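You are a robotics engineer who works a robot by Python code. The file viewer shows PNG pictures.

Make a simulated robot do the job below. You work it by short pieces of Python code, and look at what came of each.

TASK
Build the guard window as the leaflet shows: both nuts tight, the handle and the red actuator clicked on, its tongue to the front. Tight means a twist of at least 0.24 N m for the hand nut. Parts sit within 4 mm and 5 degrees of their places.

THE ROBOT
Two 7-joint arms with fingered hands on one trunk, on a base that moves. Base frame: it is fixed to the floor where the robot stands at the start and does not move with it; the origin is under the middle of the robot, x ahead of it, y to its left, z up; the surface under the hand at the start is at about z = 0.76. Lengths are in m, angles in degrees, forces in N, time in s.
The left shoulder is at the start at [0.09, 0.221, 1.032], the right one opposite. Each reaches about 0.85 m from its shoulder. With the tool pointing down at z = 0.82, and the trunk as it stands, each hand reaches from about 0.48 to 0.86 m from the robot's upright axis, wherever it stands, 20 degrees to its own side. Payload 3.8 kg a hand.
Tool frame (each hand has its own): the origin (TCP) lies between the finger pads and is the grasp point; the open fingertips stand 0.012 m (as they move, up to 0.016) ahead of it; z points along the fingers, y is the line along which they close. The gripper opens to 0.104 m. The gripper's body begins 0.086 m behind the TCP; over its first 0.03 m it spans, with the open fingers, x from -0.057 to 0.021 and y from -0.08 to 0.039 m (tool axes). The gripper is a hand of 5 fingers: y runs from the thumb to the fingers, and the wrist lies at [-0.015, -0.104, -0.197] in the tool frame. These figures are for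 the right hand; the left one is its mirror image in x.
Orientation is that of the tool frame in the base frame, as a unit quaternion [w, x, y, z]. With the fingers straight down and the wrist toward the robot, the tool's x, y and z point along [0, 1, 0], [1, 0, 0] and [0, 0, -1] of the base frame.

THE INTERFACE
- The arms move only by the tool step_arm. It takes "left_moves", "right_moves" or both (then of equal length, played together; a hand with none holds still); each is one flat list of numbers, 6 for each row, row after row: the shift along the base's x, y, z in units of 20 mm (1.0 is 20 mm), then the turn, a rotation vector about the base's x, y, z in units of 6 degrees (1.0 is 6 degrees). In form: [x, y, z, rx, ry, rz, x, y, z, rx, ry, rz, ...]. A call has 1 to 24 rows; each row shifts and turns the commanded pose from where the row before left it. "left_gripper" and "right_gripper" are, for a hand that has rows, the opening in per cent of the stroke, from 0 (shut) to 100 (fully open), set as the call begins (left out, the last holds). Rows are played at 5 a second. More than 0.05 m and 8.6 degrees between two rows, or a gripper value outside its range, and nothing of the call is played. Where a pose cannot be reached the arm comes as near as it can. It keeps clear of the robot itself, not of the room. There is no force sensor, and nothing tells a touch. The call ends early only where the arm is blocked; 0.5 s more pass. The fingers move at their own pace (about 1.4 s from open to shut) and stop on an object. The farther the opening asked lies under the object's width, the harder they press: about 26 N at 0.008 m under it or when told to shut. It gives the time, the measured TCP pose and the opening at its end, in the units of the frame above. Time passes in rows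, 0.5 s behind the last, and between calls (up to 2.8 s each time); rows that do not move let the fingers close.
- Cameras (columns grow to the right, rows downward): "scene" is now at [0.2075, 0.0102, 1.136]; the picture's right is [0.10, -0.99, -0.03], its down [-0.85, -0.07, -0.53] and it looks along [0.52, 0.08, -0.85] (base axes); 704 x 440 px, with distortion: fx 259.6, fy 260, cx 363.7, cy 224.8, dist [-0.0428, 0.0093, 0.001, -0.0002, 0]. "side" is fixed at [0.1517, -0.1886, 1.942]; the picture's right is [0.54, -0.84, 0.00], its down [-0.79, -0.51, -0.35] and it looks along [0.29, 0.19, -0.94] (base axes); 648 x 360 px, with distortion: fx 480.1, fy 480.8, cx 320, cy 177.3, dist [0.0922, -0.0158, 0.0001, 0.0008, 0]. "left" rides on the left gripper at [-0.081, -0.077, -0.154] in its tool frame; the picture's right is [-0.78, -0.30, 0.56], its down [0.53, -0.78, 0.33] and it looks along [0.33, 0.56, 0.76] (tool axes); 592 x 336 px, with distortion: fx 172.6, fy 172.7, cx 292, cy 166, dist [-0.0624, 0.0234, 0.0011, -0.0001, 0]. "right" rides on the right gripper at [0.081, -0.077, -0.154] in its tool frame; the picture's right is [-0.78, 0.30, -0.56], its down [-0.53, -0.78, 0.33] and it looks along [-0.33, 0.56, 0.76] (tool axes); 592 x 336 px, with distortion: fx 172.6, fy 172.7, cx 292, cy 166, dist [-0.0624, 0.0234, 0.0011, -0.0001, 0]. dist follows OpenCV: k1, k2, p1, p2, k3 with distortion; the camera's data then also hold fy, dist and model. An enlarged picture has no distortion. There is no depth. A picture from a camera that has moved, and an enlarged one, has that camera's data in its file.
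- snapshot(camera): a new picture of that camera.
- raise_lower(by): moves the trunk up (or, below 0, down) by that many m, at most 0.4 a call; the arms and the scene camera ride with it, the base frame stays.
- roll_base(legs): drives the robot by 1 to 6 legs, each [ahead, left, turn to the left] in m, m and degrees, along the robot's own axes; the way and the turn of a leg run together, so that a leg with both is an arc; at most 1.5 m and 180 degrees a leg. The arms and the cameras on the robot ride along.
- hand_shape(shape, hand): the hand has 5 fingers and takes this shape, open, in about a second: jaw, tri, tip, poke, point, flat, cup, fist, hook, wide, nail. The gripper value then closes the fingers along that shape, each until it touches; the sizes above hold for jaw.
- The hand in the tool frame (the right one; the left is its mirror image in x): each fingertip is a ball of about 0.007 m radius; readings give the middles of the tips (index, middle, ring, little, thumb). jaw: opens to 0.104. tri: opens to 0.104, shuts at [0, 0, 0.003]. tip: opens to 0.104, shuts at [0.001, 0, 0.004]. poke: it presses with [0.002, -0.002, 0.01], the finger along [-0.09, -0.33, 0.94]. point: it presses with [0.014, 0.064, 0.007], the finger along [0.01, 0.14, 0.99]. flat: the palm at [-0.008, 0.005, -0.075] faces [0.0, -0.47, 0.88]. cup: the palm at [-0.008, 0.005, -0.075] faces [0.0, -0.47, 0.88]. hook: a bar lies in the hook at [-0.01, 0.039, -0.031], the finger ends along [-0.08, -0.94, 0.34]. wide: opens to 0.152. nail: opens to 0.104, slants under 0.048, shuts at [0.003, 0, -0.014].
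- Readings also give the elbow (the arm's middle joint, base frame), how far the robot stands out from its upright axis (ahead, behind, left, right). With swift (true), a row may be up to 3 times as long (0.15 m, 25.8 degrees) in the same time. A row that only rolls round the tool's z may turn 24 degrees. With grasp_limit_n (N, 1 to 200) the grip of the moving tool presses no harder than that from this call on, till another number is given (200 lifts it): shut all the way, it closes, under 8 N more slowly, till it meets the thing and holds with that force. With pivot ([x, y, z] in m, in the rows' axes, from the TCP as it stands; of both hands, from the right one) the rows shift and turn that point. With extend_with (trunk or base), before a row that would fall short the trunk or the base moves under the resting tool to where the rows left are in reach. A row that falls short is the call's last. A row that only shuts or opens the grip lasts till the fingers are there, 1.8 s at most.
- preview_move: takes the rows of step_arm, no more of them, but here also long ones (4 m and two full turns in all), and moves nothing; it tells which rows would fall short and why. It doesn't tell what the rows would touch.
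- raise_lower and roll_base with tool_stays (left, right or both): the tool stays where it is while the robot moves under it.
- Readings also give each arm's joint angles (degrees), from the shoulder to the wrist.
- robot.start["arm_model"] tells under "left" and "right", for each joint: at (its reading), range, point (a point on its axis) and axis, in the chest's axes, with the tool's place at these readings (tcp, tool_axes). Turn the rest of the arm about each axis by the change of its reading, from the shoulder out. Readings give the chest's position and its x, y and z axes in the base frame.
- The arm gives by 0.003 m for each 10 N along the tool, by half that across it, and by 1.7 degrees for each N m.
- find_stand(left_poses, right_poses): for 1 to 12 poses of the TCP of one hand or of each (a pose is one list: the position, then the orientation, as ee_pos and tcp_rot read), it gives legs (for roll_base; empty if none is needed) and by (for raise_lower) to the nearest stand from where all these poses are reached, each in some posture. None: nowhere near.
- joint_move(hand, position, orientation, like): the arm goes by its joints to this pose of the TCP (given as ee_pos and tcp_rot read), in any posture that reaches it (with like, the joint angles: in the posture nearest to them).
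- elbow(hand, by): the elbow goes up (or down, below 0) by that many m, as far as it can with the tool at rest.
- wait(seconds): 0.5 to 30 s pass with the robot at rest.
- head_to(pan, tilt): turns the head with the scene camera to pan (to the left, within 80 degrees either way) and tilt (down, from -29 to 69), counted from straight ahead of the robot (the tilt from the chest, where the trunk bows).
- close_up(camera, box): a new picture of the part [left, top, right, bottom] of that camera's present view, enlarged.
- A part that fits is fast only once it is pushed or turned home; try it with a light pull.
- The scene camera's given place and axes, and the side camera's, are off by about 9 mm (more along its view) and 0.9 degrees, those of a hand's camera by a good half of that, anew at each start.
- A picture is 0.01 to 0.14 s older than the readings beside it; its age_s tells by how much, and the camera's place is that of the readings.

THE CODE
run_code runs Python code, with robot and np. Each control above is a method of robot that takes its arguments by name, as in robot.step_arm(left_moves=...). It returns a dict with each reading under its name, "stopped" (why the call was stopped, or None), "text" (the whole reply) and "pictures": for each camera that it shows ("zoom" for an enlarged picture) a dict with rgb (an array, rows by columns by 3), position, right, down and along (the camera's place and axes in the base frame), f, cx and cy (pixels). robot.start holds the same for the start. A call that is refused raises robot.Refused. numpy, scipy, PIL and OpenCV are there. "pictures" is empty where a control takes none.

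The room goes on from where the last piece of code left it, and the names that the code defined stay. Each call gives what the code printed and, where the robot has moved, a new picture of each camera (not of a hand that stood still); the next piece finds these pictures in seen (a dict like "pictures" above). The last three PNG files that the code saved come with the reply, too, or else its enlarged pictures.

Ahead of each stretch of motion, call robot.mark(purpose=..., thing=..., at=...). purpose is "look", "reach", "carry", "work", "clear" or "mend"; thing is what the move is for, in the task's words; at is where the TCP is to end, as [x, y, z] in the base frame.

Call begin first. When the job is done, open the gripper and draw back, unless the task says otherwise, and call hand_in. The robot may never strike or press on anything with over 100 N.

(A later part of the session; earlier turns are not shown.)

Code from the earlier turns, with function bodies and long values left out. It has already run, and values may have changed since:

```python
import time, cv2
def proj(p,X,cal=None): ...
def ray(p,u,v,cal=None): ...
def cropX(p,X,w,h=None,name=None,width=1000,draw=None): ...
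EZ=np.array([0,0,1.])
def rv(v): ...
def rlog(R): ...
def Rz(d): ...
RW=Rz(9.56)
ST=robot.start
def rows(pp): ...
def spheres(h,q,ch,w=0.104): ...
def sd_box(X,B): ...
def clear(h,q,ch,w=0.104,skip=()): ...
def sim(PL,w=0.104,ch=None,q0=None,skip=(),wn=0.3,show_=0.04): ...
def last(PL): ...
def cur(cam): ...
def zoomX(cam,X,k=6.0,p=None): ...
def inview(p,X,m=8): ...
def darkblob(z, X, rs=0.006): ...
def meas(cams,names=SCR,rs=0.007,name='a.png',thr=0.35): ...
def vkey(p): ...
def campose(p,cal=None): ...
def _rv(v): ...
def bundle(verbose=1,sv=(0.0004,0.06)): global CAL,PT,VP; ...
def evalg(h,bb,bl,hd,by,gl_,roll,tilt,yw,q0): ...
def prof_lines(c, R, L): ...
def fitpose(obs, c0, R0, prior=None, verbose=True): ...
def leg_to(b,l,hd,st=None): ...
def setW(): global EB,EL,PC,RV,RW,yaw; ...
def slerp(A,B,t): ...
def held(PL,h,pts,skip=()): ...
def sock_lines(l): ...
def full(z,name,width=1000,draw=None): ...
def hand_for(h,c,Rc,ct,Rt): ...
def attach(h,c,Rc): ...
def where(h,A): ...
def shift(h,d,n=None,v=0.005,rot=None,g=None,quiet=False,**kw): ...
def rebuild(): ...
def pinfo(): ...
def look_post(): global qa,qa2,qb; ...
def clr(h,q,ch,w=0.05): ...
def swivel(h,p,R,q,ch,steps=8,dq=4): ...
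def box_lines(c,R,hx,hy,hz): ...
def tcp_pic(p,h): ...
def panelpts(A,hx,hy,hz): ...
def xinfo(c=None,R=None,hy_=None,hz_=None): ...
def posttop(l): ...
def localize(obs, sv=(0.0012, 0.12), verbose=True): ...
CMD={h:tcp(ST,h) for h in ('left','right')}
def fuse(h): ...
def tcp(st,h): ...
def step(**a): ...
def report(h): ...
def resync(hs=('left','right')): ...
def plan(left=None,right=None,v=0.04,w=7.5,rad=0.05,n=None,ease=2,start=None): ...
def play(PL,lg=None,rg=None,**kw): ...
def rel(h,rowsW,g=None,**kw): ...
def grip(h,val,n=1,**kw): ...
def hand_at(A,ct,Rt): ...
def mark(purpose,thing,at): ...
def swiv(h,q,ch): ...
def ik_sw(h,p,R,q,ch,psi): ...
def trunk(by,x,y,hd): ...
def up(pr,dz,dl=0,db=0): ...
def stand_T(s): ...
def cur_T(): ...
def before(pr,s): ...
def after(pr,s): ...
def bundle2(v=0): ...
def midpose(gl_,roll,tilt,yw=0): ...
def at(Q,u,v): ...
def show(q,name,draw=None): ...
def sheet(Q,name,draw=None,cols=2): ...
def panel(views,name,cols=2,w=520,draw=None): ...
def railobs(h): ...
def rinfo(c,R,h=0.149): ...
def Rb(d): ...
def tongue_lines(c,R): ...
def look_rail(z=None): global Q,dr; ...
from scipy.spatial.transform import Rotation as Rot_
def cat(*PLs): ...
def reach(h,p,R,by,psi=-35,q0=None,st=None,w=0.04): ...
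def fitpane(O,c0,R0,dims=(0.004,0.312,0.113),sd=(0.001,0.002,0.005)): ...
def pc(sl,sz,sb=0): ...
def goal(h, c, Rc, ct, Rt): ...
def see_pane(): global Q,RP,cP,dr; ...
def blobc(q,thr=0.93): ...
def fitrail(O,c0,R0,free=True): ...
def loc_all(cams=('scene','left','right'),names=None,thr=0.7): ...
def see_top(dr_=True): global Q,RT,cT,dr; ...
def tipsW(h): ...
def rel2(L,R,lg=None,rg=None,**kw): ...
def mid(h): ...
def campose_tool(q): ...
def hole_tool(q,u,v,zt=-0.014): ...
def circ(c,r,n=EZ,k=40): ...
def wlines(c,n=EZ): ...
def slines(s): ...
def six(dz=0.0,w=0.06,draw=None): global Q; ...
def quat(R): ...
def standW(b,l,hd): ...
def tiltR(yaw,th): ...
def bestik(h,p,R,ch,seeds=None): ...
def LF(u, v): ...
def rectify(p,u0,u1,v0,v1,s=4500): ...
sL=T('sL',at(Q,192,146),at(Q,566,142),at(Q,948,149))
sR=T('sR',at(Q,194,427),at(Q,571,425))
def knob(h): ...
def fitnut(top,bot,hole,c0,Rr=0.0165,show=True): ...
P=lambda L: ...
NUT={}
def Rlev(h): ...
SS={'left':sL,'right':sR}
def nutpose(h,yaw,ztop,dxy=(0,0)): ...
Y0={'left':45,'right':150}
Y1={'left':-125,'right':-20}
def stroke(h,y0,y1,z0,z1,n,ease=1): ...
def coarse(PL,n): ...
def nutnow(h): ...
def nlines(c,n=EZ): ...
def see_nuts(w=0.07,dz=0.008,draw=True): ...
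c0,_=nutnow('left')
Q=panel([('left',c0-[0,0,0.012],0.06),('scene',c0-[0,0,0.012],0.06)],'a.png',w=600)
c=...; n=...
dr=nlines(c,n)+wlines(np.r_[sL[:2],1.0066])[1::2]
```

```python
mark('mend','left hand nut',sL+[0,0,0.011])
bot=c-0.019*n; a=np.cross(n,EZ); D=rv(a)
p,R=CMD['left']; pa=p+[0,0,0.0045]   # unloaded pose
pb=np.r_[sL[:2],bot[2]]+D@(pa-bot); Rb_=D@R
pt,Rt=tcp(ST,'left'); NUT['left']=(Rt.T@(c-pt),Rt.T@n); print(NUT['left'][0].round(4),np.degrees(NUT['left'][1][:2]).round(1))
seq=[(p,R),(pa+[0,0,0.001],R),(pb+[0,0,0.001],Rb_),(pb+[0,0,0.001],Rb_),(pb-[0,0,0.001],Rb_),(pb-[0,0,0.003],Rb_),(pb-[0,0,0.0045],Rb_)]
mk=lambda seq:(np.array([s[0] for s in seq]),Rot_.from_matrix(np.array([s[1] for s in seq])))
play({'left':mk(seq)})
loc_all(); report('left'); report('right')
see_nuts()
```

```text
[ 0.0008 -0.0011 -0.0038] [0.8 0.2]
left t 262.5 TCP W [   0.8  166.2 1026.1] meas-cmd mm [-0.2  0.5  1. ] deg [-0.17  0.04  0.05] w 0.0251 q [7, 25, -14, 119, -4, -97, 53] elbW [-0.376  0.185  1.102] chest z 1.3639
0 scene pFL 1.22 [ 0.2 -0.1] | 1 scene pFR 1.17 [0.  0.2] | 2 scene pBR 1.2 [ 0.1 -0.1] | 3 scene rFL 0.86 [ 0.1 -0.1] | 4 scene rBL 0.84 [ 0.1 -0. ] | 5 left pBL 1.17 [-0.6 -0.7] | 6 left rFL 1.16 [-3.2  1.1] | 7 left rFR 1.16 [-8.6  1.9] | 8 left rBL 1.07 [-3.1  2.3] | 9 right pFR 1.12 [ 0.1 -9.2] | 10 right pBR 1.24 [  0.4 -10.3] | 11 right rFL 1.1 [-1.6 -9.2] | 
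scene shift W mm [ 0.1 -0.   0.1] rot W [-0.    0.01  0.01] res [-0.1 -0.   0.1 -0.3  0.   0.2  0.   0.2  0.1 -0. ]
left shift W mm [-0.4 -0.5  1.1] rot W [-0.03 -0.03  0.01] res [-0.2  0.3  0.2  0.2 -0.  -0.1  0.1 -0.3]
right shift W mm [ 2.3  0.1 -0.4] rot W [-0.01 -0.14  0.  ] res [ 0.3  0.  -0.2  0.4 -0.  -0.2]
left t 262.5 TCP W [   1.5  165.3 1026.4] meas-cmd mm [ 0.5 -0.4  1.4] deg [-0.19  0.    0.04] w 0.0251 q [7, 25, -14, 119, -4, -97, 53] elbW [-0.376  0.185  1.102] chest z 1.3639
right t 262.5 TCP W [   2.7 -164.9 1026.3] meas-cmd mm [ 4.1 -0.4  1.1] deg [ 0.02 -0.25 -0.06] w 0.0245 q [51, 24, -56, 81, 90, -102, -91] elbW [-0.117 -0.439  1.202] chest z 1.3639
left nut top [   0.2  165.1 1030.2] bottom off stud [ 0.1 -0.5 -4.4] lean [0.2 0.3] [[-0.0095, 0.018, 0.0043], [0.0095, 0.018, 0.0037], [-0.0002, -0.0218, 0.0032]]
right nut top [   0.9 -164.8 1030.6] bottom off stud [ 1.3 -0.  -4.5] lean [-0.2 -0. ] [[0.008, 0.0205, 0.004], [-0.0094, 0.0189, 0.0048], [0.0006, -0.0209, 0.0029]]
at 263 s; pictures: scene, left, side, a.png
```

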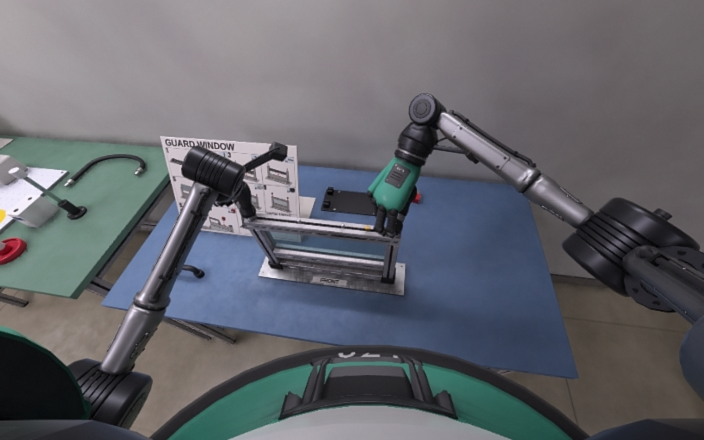

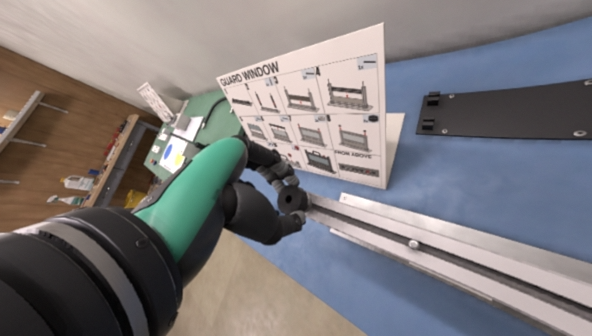

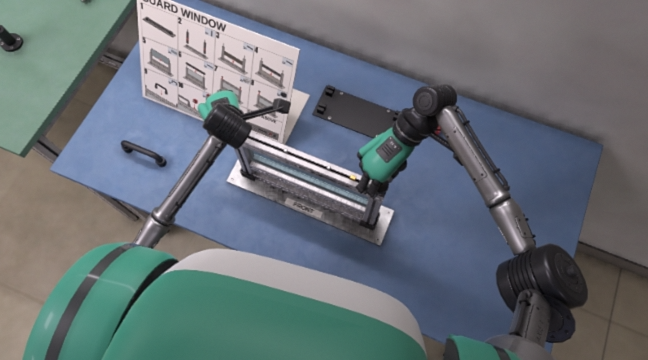

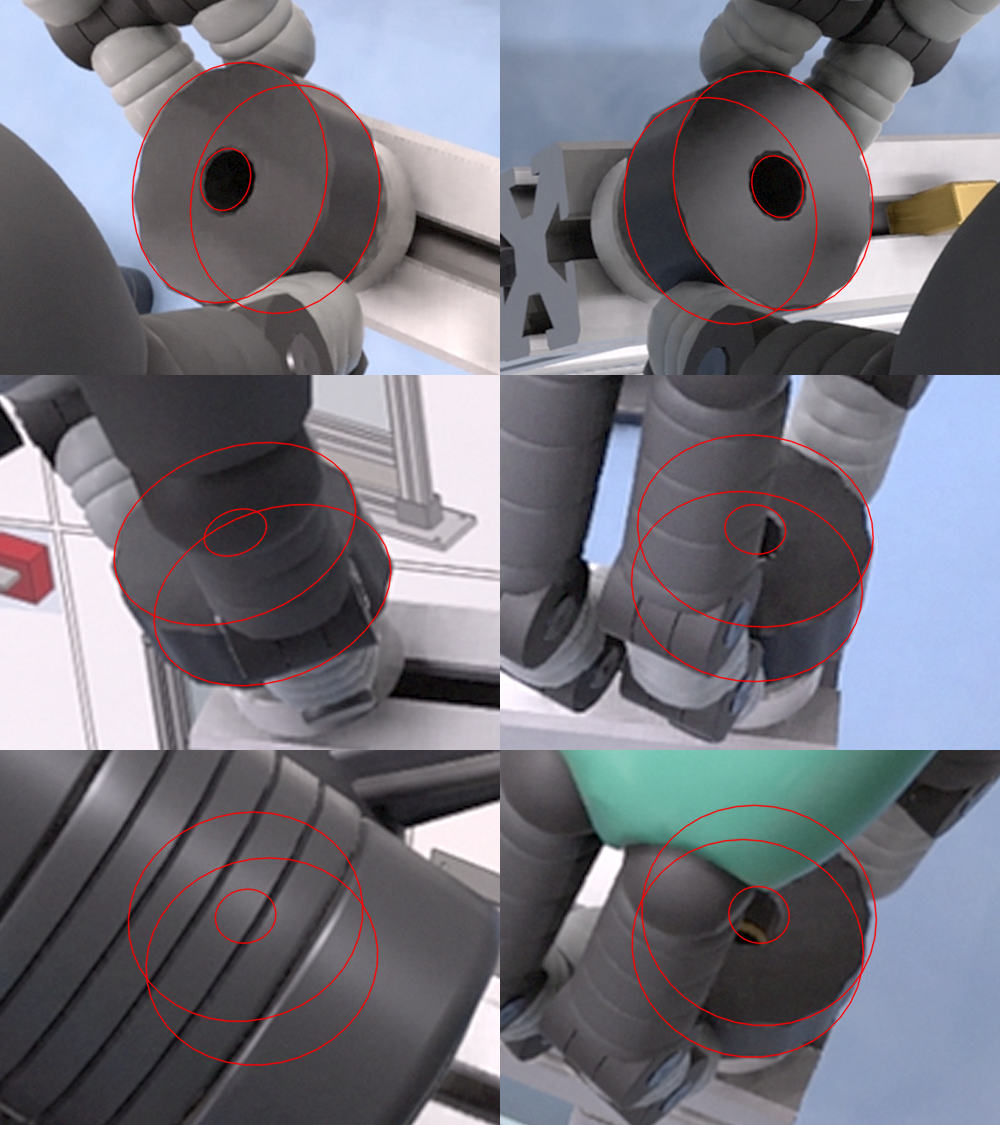

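```python
DEL={'left':np.zeros(3),'right':RW@np.array([-0.0017,-0.0002,0])}; EZO={'left':0.0013,'right':0.0012}
def ncmd(h,yaw,ztop):
    p,R=nutpose(h,yaw,ztop); return p-(Rz(yaw)-np.eye(3))@DEL[h]-[0,0,EZO[h]],R
for h in SS:
    p,R=ncmd(h,Y0[h],1.0303); print(h,(RW.T@(CMD[h][0]-p)*1000).round(2),np.degrees(RW.T@rlog(CMD[h][1]@R.T)).round(2))
def stroke(h,y0,y1,z0,z1,n,pre=()):
    w=np.ones(n); w[0]=w[-1]=0.5; s=np.r_[0,np.cumsum(w)]/w.sum()
    return mk([CMD[h]]+[ncmd(h,y0,z) for z in pre]+[ncmd(h,y0+(y1-y0)*t,z0+(z1-z0)*t) for t in s[1:]])
mark('work','hand nuts',sR+[0,0,0.006])
PS={h:stroke(h,Y0[h],Y1[h],1.0283,1.0276,21,pre=(1.0293,1.0283)) for h in SS}
print({h:np.abs(np.linalg.norm(rows(PS[h])[:,3:],axis=1)*6).max() for h in SS},len(PS['left'][0]))
play(PS)
loc_all(); report('left'); report('right')
see_nuts()
```

```text
left [-0.36  0.05 -0.18] [-0.11  0.22 -0.02]
right [ 0.37 -0.08  0.4 ] [0. 0. 0.]
{'left': np.float64(8.500000000000021), 'right': np.float64(8.50000000000003)} 24
left t 268.2 TCP W [  -2.1  165.3 1025.9] meas-cmd mm [-0.9  0.3  3.3] deg [ 0.09 -0.11  0.38] w 0.025 q [48, 42, -44, 72, 92, -107, -110] elbW [-0.262  0.268  1.223] chest z 1.3625
right t 268.2 TCP W [  -0.7 -165.7 1025.2] meas-cmd mm [ 1.5 -0.1  3.2] deg [ 0.28  0.09 -0.21] w 0.0256 q [18, 17, -48, 120, -12, -107, 72] elbW [-0.241 -0.424  1.097] chest z 1.3625
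0 scene pFL 1.2 [0.2 0.1] | 1 scene pFR 1.17 [0.  0.3] | 2 scene pBR 1.21 [-0.  0.] | 3 scene rFL 0.91 [0.2 0.1] | 4 scene rBL 0.85 [0.1 0.2] | 5 left pFL 1.16 [2.4 0.4] | 6 left pBL 1.26 [2.  0.4] | 7 left rFL 0.94 [1.1 0.1] | 8 left rBR 0.73 [ 0.9 -0.1] | 9 right pFR 1.15 [ 4.1 -0.4] | 10 right rFL 1.12 [7.  1.4] | 11 right rFR 1.08 [4.9 1.5] | 12 right rBL 1.06 [6.3 2.3] | 13 right rBR 0.87 [4.2 1.7] | 
scene shift W mm [ 0.  -0.   0.1] rot W [0.   0.   0.01] res [-0.  -0.1  0.  -0.3  0.2  0.3 -0.2  0.1  0.  -0.1]
left shift W mm [ 0.2 -0.5 -0. ] rot W [-0.02  0.    0.03] res [-0.1 -0.2 -0.   0.1  0.   0.1  0.1 -0. ]
right shift W mm [-0.3  1.2  0.2] rot W [ 0.05 -0.01  0.07] res [-0.   0.1 -0.1  0.5 -0.3 -0.5  0.  -0.2  0.2 -0.1]
left t 268.2 TCP W [  -1.3  164.5 1025.9] meas-cmd mm [-0.1 -0.5  3.3] deg [ 0.01 -0.08  0.43] w 0.025 q [48, 42, -44, 72, 92, -107, -110] elbW [-0.262  0.268  1.223] chest z 1.3625
right t 268.2 TCP W [  -1.1 -166.  1024.7] meas-cmd mm [ 1.  -0.4  2.7] deg [ 0.37  0.03 -0.08] w 0.0256 q [18, 17, -48, 120, -12, -107, 72] elbW [-0.241 -0.424  1.097] chest z 1.3625
left nut top [  -0.1  165.  1029.6] bottom off stud [-0.1 -0.5 -4.9] lean [-0.1 -0. ] [[-0.0095, 0.018, 0.0043], [0.0088, 0.0192, 0.0041], [-0.0002, -0.0218, 0.0032]]
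right nut top [   0.7 -165.8 1029.1] bottom off stud [ 1.  -0.9 -6. ] lean [ 0.  -0.4] [[0.0091, 0.0199, 0.0051], [-0.0094, 0.0189, 0.0048], [0.0006, -0.0209, 0.0029]]
at 268 s; pictures: scene, right, left, side, a.png
```

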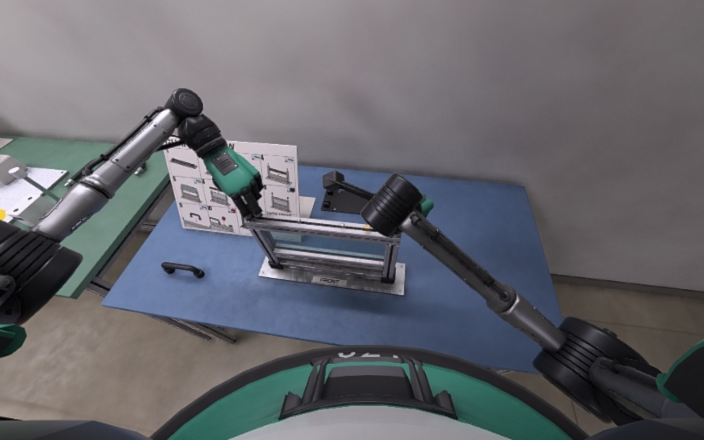

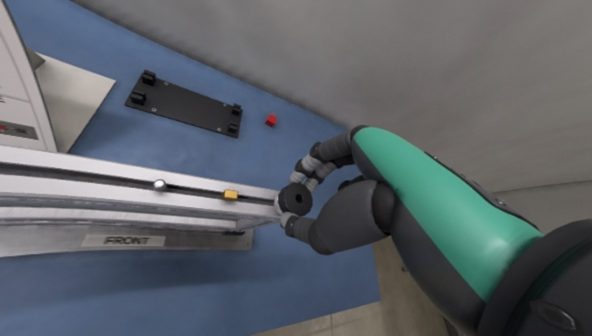

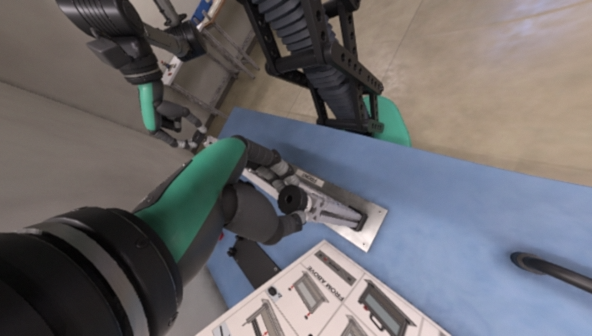

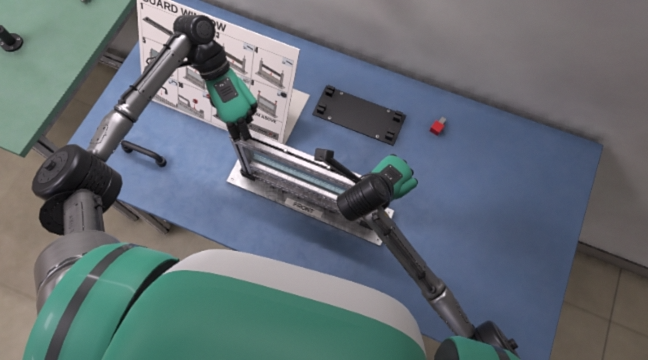

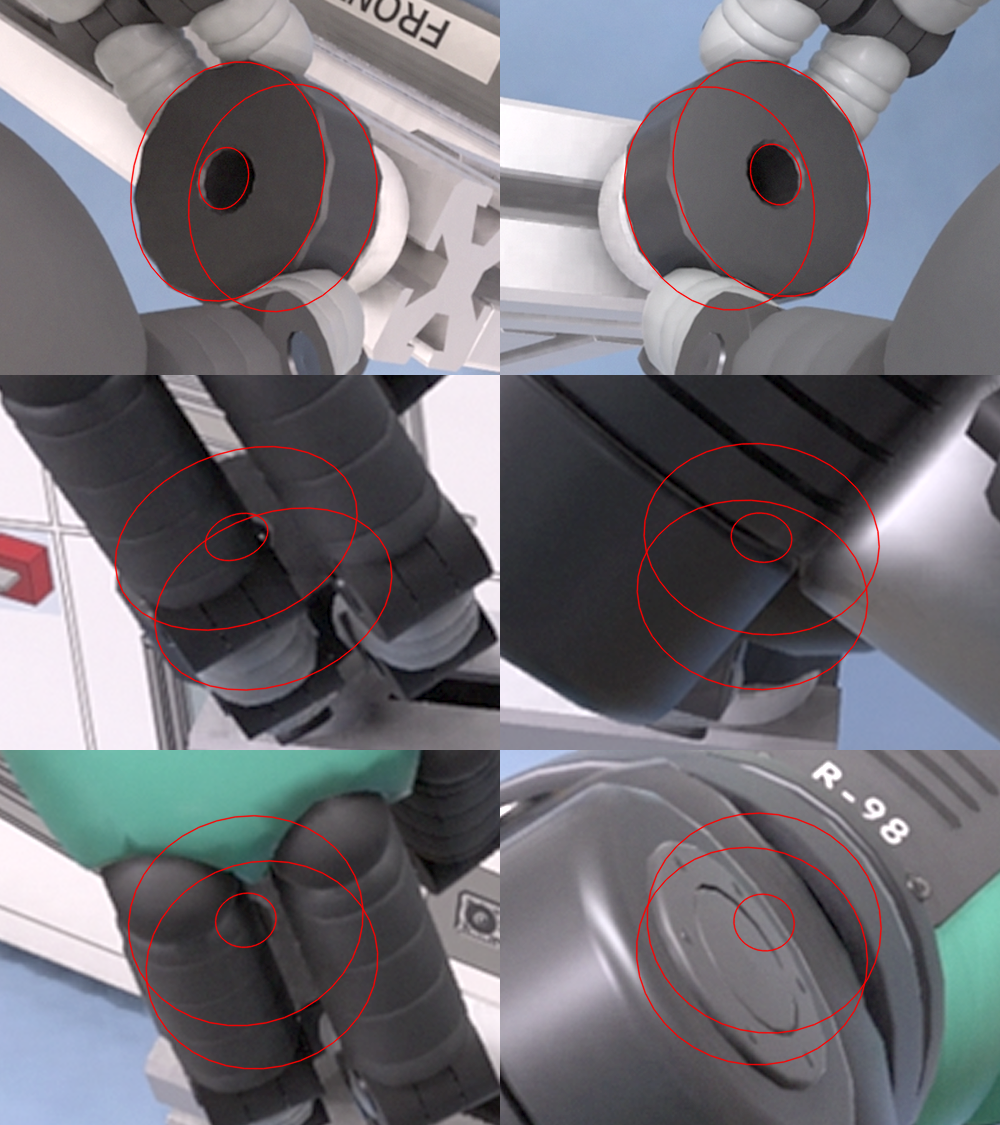

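```python
def lobe_phase(h,c=None):
    # 12-lobe phase of the knob's top rim (world yaw, deg mod 30) from the hand's own camera
    c=nutnow(h)[0] if c is None else c
    z=zoomX(h,c,k=6); t,_=campose(z); a0=np.arctan2(*(c-t)[[1,0]])
    A=a0+np.radians(np.linspace(-62,28,91) if h=='right' else np.linspace(-28,62,91))
    best=None
    Rr=np.linspace(0.0135,0.0195,61)
    X=c+Rr[None,:,None]*np.stack([np.cos(A),np.sin(A),0*A],1)[:,None,:]
    uv=proj(z,X.reshape(-1,3)).reshape(len(A),len(Rr),2).astype(np.float32)
    g=cv2.remap(z['rgb'].astype(np.float32).mean(2),uv[...,0],uv[...,1],cv2.INTER_LINEAR)
    d=np.abs(np.diff(cv2.GaussianBlur(g,(0,0),1.0),axis=1)); r=np.array([(row[max(i-3,0):i+4]@np.arange(max(i-3,0),min(i+4,len(row))))/row[max(i-3,0):i+4].sum() for row in d for i in [row.argmax()]])*0.1
    M=np.c_[np.ones(len(A)),np.cos(A),np.sin(A),np.cos(12*A),np.sin(12*A)]; w=np.ones(len(A))
    for _ in range(6):
        x=np.linalg.lstsq(M*w[:,None],r*w,rcond=None)[0]; e=r-M@x; w=1/np.sqrt(1+(e/0.1)**2)
    return np.degrees(np.arctan2(x[4],x[3]))/12%30,np.hypot(x[3],x[4]),np.median(np.abs(e))
def handyaw(h):
    R=tcp(ST,h)[1]; y=R[:,1]; return np.degrees(np.arctan2(y[1],y[0]))
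def phases(c=None):
    for h in SS:
        ph,a,e=lobe_phase(h,None if c is None else c[h]); print(h,'lobes world %.1f, in hand %.1f (amp %.2f, err %.2f)'%(ph,(ph-handyaw(h))%30,a,e))
phases()
ZN={'left':1.0296,'right':1.0293}
def back(op=50,n=11):
    PB={}
    for h in SS:
        w=np.ones(n); w[0]=w[-1]=0.5; s=np.r_[0,np.cumsum(w)]/w.sum()
        PB[h]=mk([CMD[h],CMD[h]]+[ncmd(h,Y1[h]+(Y0[h]-Y1[h])*t,ZN[h]) for t in s[1:]])
    return play(PB,lg=op,rg=op,swift=True)
back()
loc_all(); report('left'); report('right')
CN={h:np.r_[SS[h][:2],ZN[h]] for h in SS}
phases(CN)
six(0.008,0.07,draw=nlines(CN['left'])+nlines(CN['right']))
```

```text
left lobes world 17.2, in hand 12.2 (amp 0.24, err 0.06)
right lobes world 18.4, in hand 28.9 (amp 0.21, err 0.08)
left t 272.3 TCP W [  -0.3  165.9 1027.2] meas-cmd mm [-1.6  0.2  2.7] deg [ 0.06 -0.07  0.09] w 0.0517 q [17, 46, -32, 120, 12, -96, 74] elbW [-0.357  0.271  1.164] chest z 1.3629
right t 272.3 TCP W [  -1.1 -164.6 1025.7] meas-cmd mm [ 0.6 -0.2  2. ] deg [-0.14 -0.27  0.02] w 0.0521 q [51, 25, -57, 81, 91, -102, -91] elbW [-0.117 -0.441  1.203] chest z 1.3629
0 scene pFL 1.16 [0. 0.] | 1 scene pFR 1.14 [-0.1  0.2] | 2 scene pBR 1.19 [-0.  -0.1] | 3 scene rFL 0.85 [-0.  -0.2] | 4 scene rBL 0.87 [ 0.  -0.1] | 5 left pBL 1.13 [-2.3  2. ] | 6 left rFL 1.16 [-5.   3.8] | 7 left rFR 1.16 [-10.5   5.3] | 8 left rBL 1.08 [-5.   4.7] | 9 right pFR 1.14 [  0.6 -10.6] | 10 right pBR 1.24 [  0.6 -12.6] | 11 right rFL 1.04 [ -2.7 -11.8] | 
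scene shift W mm [ 0.1 -0.   0. ] rot W [0.   0.01 0.  ] res [-0.1 -0.1  0.1 -0.3 -0.   0.2  0.   0.2 -0.   0. ]
left shift W mm [ 0.5 -0.7  0.7] rot W [-0.04 -0.07 -0.02] res [-0.2  0.1  0.2  0.1 -0.1 -0.1  0.1 -0.1]
right shift W mm [ 2.6 -0.1  0.2] rot W [-0.01 -0.17  0.  ] res [ 0.1 -0.3 -0.1  0.7 -0.  -0.1]
left t 272.3 TCP W [   0.9  164.9 1027.6] meas-cmd mm [-0.4 -0.8  3.1] deg [ 0.03 -0.17  0.04] w 0.0517 q [17, 46, -32, 120, 12, -96, 74] elbW [-0.357  0.271  1.164] chest z 1.3629
right t 272.3 TCP W [   1.3 -165.8 1025.1] meas-cmd mm [ 3.  -1.4  1.4] deg [-0.1  -0.42  0.04] w 0.0521 q [51, 25, -57, 81, 91, -102, -91] elbW [-0.117 -0.441  1.203] chest z 1.3629
left lobes world 21.2, in hand 26.6 (amp 0.24, err 0.05)
right lobes world 18.9, in hand 9.3 (amp 0.25, err 0.04)
at 272 s; pictures: scene, right, left, side, a.png
```

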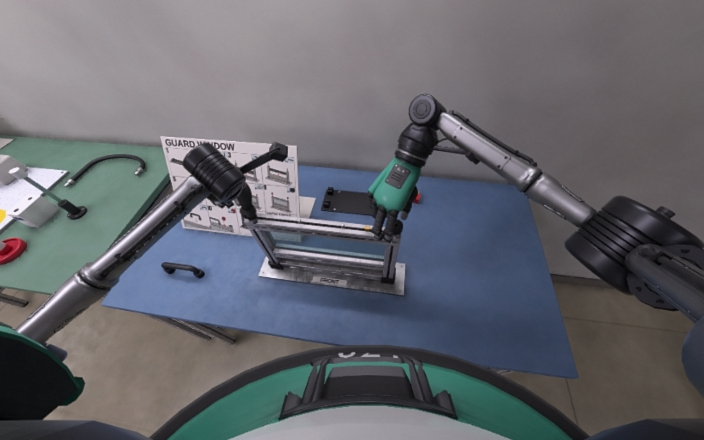

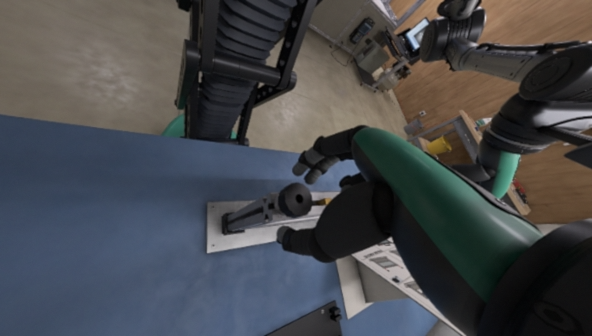

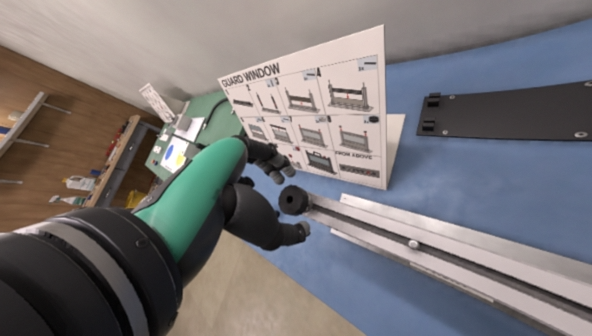

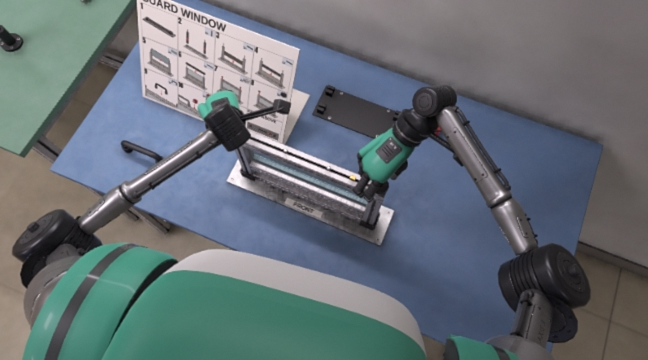

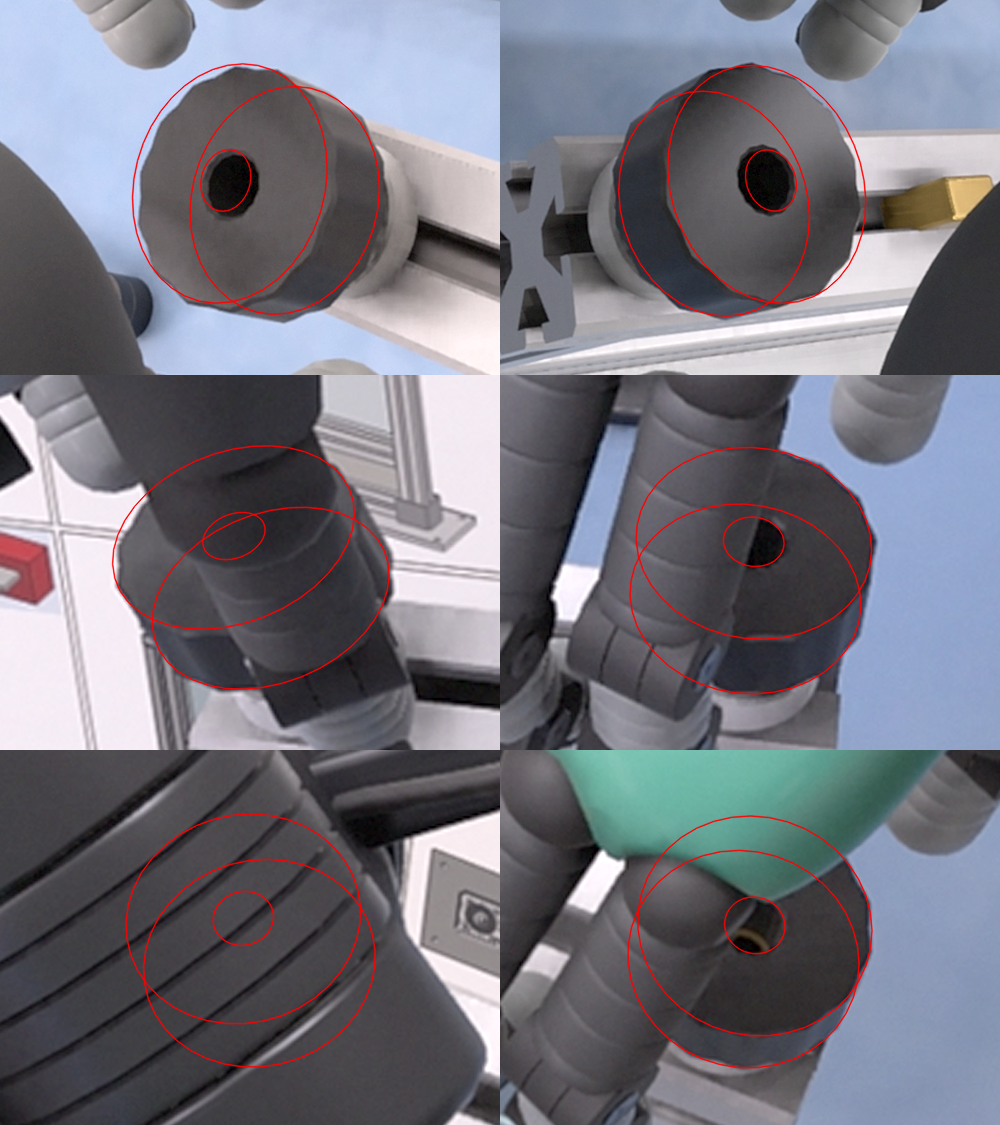

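```python
EZO={'left':0.0025,'right':0.0015}
def holez(h):
    c=np.r_[SS[h][:2],ZN[h]]; z=zoomX(h,c,k=6); u,v,s=darkblob(z,c,0.0062); t,d=ray(z,u,v)
    # height where the ray passes the stud axis
    k=((c-t)[:2]@d[:2])/(d[:2]@d[:2]); X=t+k*d; return X[2],np.linalg.norm((X-c)[:2]),s
def fwd(n=16,feed=0.0006,pre=0.0008,F=14,**kw):
    PS={}
    for h in SS:
        w=np.ones(n); w[0]=w[-1]=0.5; s=np.r_[0,np.cumsum(w)]/w.sum()
        PS[h]=mk([CMD[h],CMD[h]]+[ncmd(h,Y0[h]+(Y1[h]-Y0[h])*t,ZN[h]-pre*min(1,t*8)-feed*t) for t in s[1:]])
    return play(PS,lg=0,rg=0,swift=True,grasp_limit_n=F)
def state(lab):
    import io,contextlib
    with contextlib.redirect_stdout(io.StringIO()): loc_all()
    for h in SS:
        ph,a,e=lobe_phase(h,np.r_[SS[h][:2],ZN[h]]); zz=holez(h); p=tcp(ST,h)[0]
        print(lab,h,'lobes world %.1f hand %.1f (%.2f/%.2f)'%(ph,(ph-handyaw(h))%30,a,e),'top z %.1f (miss %.1f, %.2f)'%(zz[0]*1000,zz[1]*1000,zz[2]),'meas-cmd',(RW.T@(p-CMD[h][0])*1000).round(1),'w',ST[h+'_gripper_width'])
def snapS():
    return [cropX(zoomX('scene',SS[h]),SS[h]+[0,0,0.002],0.05,0.04,None,400) for h in SS]
state('start'); HIST=[snapS()]
fwd(); state('end2')
for h in ZN: ZN[h]-=0.0006
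back(); state('back'); HIST.append(snapS())
sheet([q for s in HIST for q in s],'a.png',None,2)
```

```text
start left lobes world 21.1 hand 26.5 (0.24/0.05) top z 1024.8 (miss 0.5, 0.76) meas-cmd [-0.4 -0.7  3.1] w 0.0517
start right lobes world 19.0 hand 9.4 (0.25/0.04) top z 1025.0 (miss 1.2, 0.78) meas-cmd [ 3.  -1.4  1.4] w 0.0521
left t 277.2 TCP W [  -2.7  165.1 1025.6] meas-cmd mm [-1.5  0.1  3.7] deg [ 0.09 -0.01  0.06] w 0.0257 q [48, 42, -45, 72, 92, -107, -111] elbW [-0.262  0.268  1.225] chest z 1.3629
right t 277.2 TCP W [  -0.7 -165.3 1024.2] meas-cmd mm [1.5 0.3 2.2] deg [ 0.02  0.2  -0.02] w 0.0261 q [19, 18, -49, 120, -11, -108, 73] elbW [-0.236 -0.426  1.102] chest z 1.3629
end2 left lobes world 2.0 hand 27.4 (0.22/0.08) top z 1025.6 (miss 0.0, 0.52) meas-cmd [-0.5 -0.1  4.2] w 0.0257
end2 right lobes world 0.9 hand 11.3 (0.22/0.08) top z 1025.8 (miss 1.3, 0.80) meas-cmd [ 0.7 -0.7  2.3] w 0.0261
left t 281.2 TCP W [   0.7  165.9 1026.2] meas-cmd mm [-0.7  0.2  3.5] deg [-0.21 -0.2   0.1 ] w 0.0512 q [18, 47, -32, 120, 13, -95, 75] elbW [-0.359  0.27   1.167] chest z 1.3623
right t 281.2 TCP W [  -0.9 -164.1 1024.8] meas-cmd mm [0.8 0.3 2. ] deg [-0.17 -0.26  0.16] w 0.0514 q [52, 25, -58, 81, 92, -101, -91] elbW [-0.116 -0.441  1.206] chest z 1.3623
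back left lobes world 1.9 hand 7.2 (0.25/0.05) top z 1024.6 (miss 0.7, 0.73) meas-cmd [-0.1  0.3  3.5] w 0.0512
back right lobes world 29.1 hand 19.5 (0.23/0.10) top z 1024.6 (miss 0.0, 0.78) meas-cmd [ 3.9 -1.3  2.3] w 0.0514
at 281 s; pictures: scene, side, a.png
```

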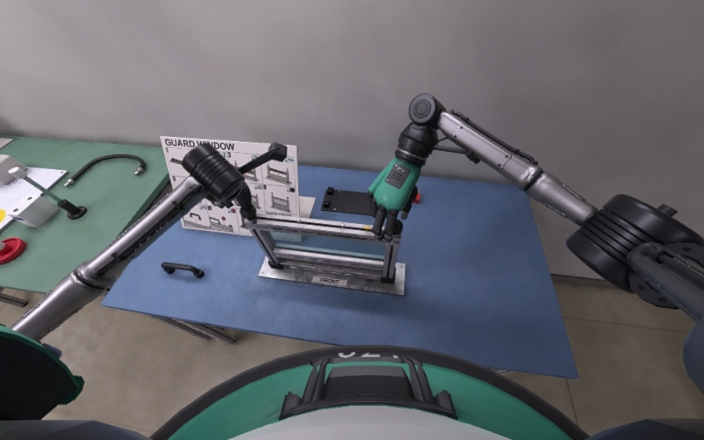

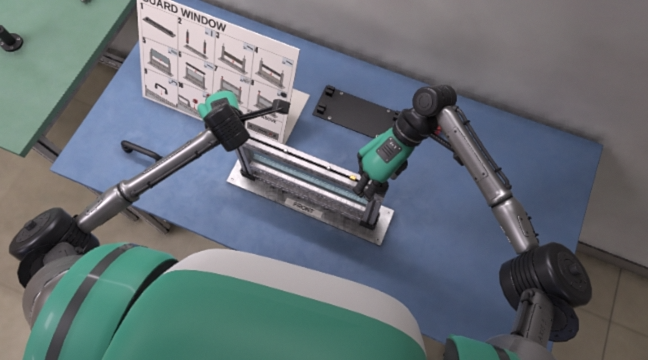

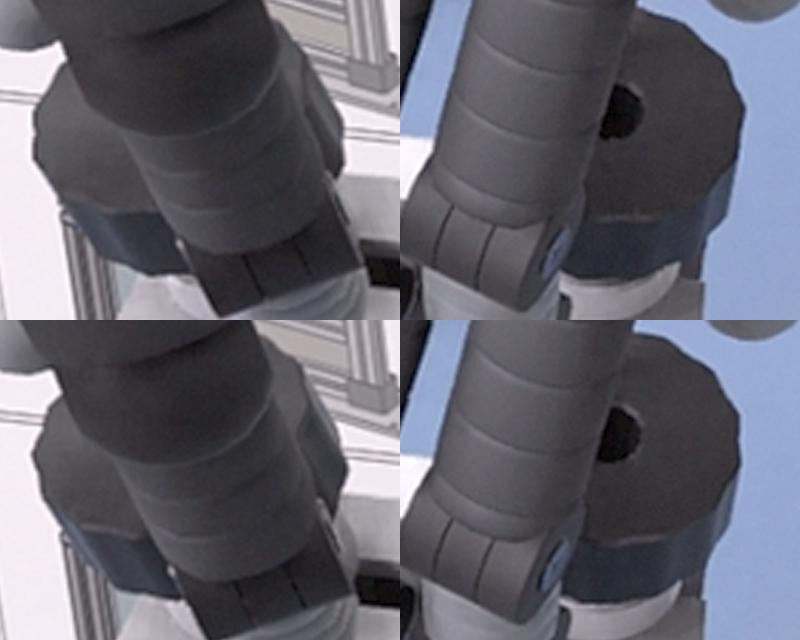

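```python
def ph_():
    import io,contextlib
    with contextlib.redirect_stdout(io.StringIO()): loc_all()
    o={}
    for h in SS:
        ph,a,e=lobe_phase(h,np.r_[SS[h][:2],ZN[h]]); o[h]=(ph,(ph-handyaw(h))%30,a,e)
    return o
def dph(a,b): return (b-a+15)%30-15
import io,contextlib
def quiet(f,*a,**k):
    with contextlib.redirect_stdout(io.StringIO()): return f(*a,**k)
NS=2
for i in range(3):
    a=ph_(); r=quiet(fwd); NS+=1
    for h in ZN: ZN[h]-=0.0006
    b=ph_()
    slip={h:round(dph(a[h][1],b[h][1]),1) for h in SS}
    print('stroke',NS,'slip',slip,{h:np.round(b[h][2:],2) for h in SS},r['stopped'],{h:(RW.T@(tcp(ST,h)[0]-CMD[h][0])*1000).round(1) for h in SS})
    if r['stopped'] or max(abs(v) for v in slip.values())>4: break
    r=quiet(back); HIST.append(snapS())
    if r['stopped']: print(r['stopped']); break
sheet([s[k] for k in (0,1) for s in HIST[-4:]],'a.png',None,len(HIST[-4:])); print(ZN,ST['time'])
```

```text
stroke 3 slip {'left': np.float64(-4.3), 'right': np.float64(8.2)} {'left': array([0.21, 0.08]), 'right': array([0.16, 0.13])} None {'left': array([-0.6, -0.5,  3.9]), 'right': array([ 0.8, -0.3,  2.8])}
{'left': 1.0284000000000002, 'right': 1.0281000000000002} 286.4
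at 286 s; pictures: scene, right, left, side, a.png
```

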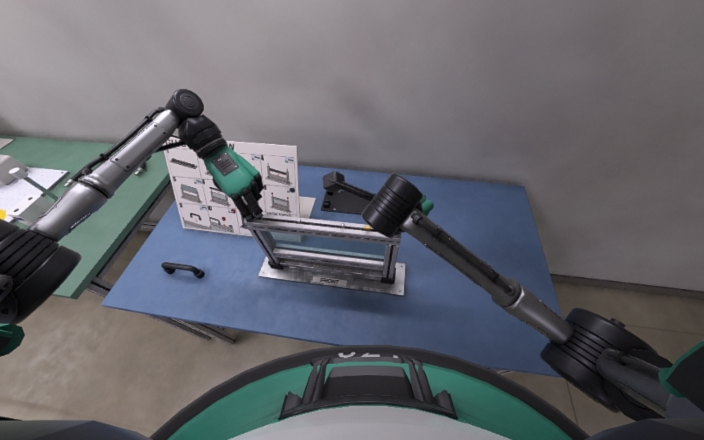

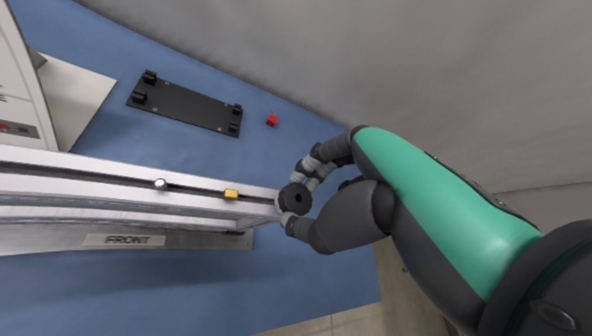

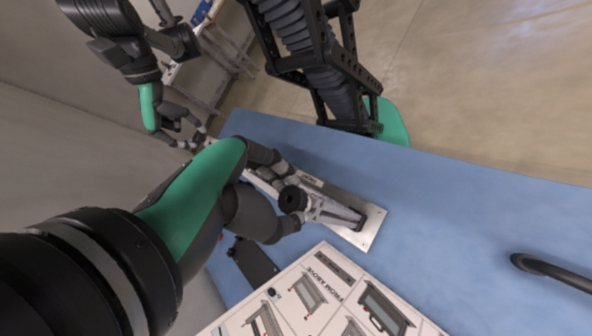

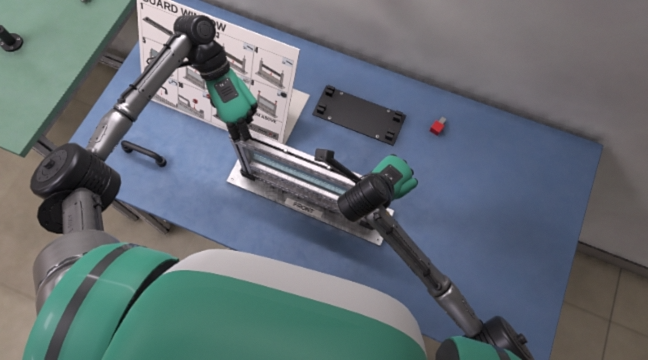

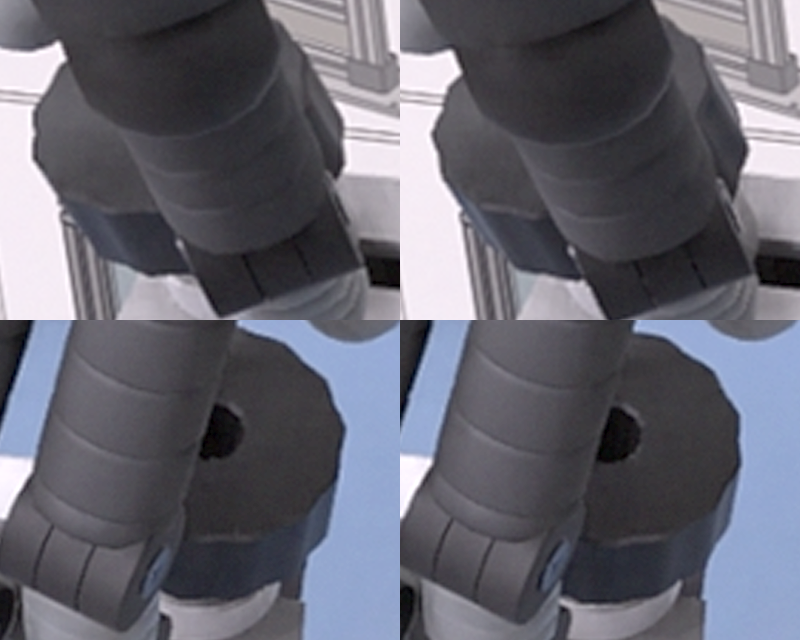

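```python
def nutviews(): return [cropX(zoomX(h,np.r_[SS[h][:2],ZN[h]]),np.r_[SS[h][:2],ZN[h]-0.004],0.06,0.05,None,500) for h in SS]
V0=nutviews(); a=ph_()
PS={h:mk([CMD[h]]+[ncmd(h,Y1[h]-d,ZN[h]-0.0008) for d in (4.5,9)]) for h in SS}
quiet(play,PS); b=ph_(); V1=nutviews()
for h in SS: print(h,np.round(a[h],2),np.round(b[h],2),'nut turned',round(dph(a[h][0],b[h][0]),1))
sheet(V0+V1,'a.png',None,2)
```

```text
left [8.11 3.13 0.21 0.08] [2.42 6.42 0.24 0.05] nut turned -5.7
right [16.98 27.31  0.16  0.12] [10.06 29.38  0.18  0.11] nut turned -6.9
at 287 s; pictures: scene, right, left, side, a.png
```

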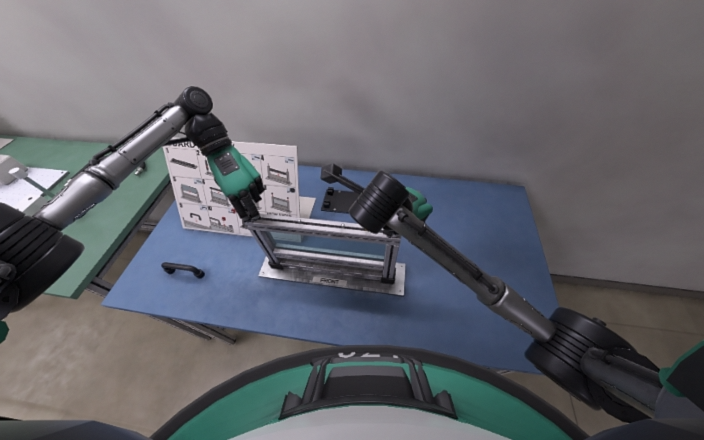

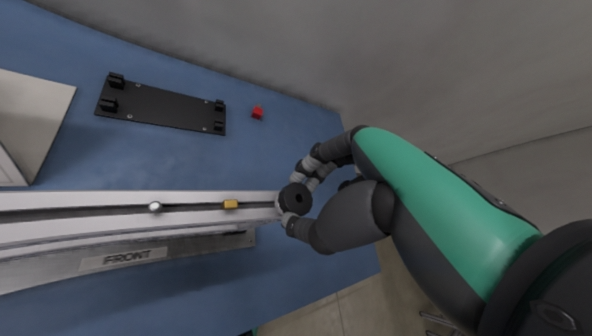

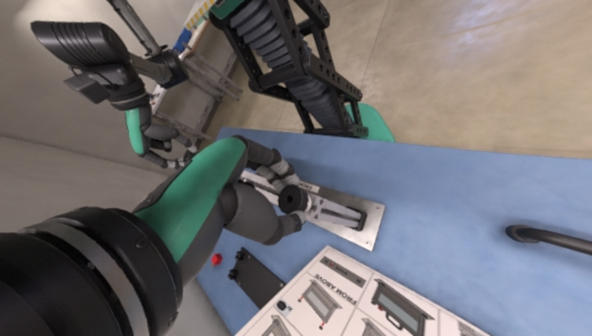

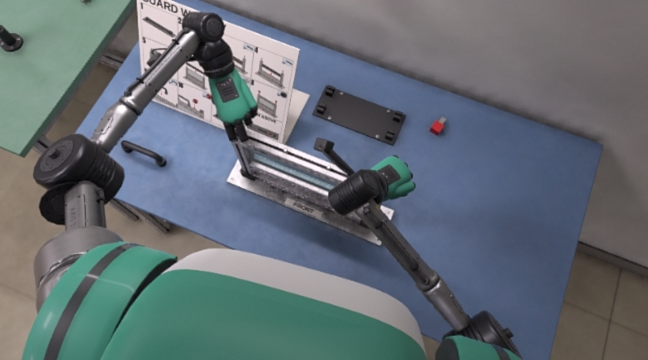

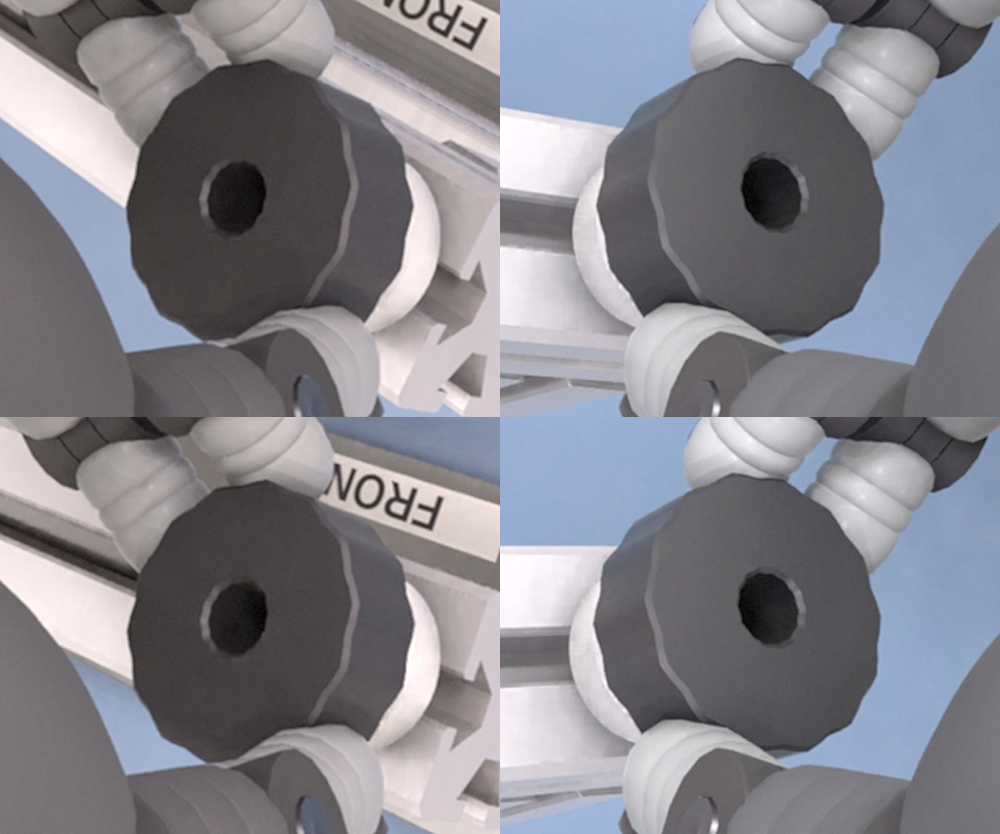

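```python
vs=[('left',sR-[0,0,0.004],0.06)]
if inview(cur('right'),sL): vs.append(('right',sL-[0,0,0.004],0.06))
vs+=[('scene',sL-[0,0,0.002],0.06),('scene',sR-[0,0,0.002],0.06)]
dr=nlines(np.r_[sL[:2],ZN['left']])+nlines(np.r_[sR[:2],ZN['right']])
Q=panel(vs,'a.png',w=560)
sheet(V1,'b.png',dr+wlines(np.r_[sL[:2],1.0066])[1::2]+wlines(np.r_[sR[:2],1.0066])[1::2],2)
```

```text
at 287 s; pictures: a.png, b.png
```

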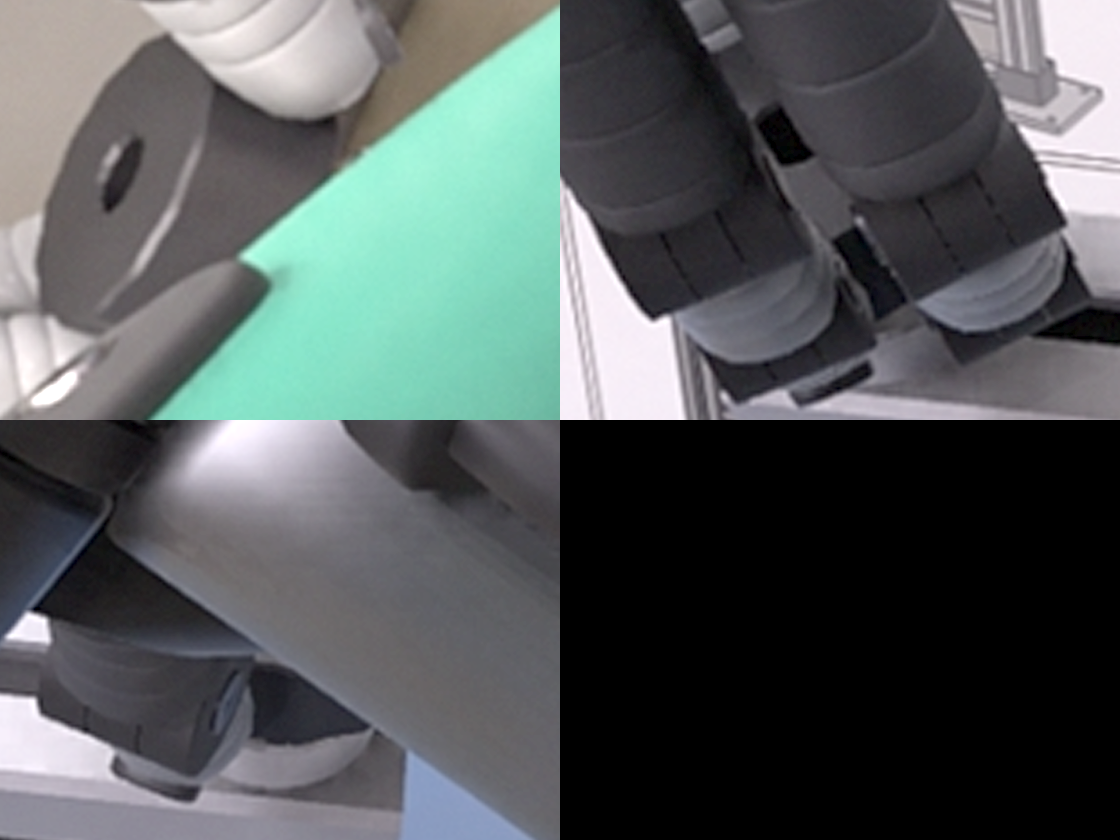

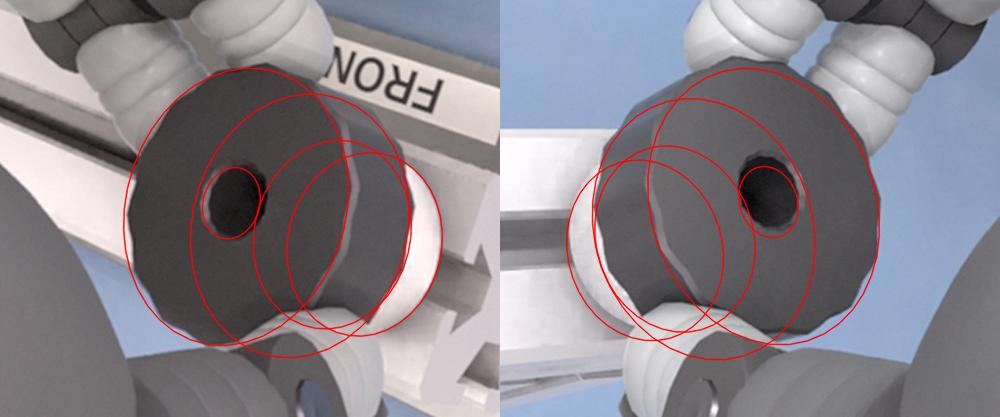

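```python
def shut(F): return rel2([[0,0,0]],[[0,0,0]],lg=0,rg=0,grasp_limit_n=F)
def turn(t0,t1,n,feed=0.0006,pre=0.0008):
    PS={}
    for h in SS:
        w=np.ones(n); w[0]=w[-1]=0.5; s=t0+(t1-t0)*np.r_[0,np.cumsum(w)]/w.sum()
        PS[h]=mk([CMD[h]]+[ncmd(h,Y0[h]+(Y1[h]-Y0[h])*t,ZN[h]-pre*min(1,t*8)-feed*t) for t in s[1:]])
    return play(PS,swift=True)
ZN={'left':1.0281,'right':1.0282}; EZO={'left':0.003,'right':0.0018}
LOG=[]
def cycle(F=22):
    global NS
    r=quiet(back); HIST.append(snapS()); o=ph_()
    quiet(shut,F); a=ph_(); Va=nutviews()
    r=quiet(turn,0,1,16); NS+=1
    for h in ZN: ZN[h]-=0.0006
    b=ph_(); Vb=nutviews()
    slip={h:round(float(dph(a[h][1],b[h][1])),1) for h in SS}
    print('stroke',NS,'on closing',{h:round(float(dph(o[h][0],a[h][0])),1) for h in SS},'slip',slip,{h:np.round(b[h][2:],2) for h in SS},r['stopped'],{h:(RW.T@(tcp(ST,h)[0]-CMD[h][0])*1000).round(1) for h in SS},[ST[h+'_gripper_width'] for h in SS])
    LOG.append((Va,Vb)); return slip,r
slip,r=cycle()
sheet(LOG[-1][0]+LOG[-1][1],'a.png',None,2)
sheet([s[k] for k in (0,1) for s in HIST[-3:]],'b.png',None,3)
```

```text
stroke 4 on closing {'left': -3.1, 'right': -0.3} slip {'left': -0.6, 'right': 5.4} {'left': array([0.23, 0.07]), 'right': array([0.17, 0.11])} None {'left': array([-0.2, -0.1,  4.6]), 'right': array([0.9, 0.2, 4. ])} [0.023, 0.0224]
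at 297 s; pictures: scene, right, left, side, a.png, b.png
```

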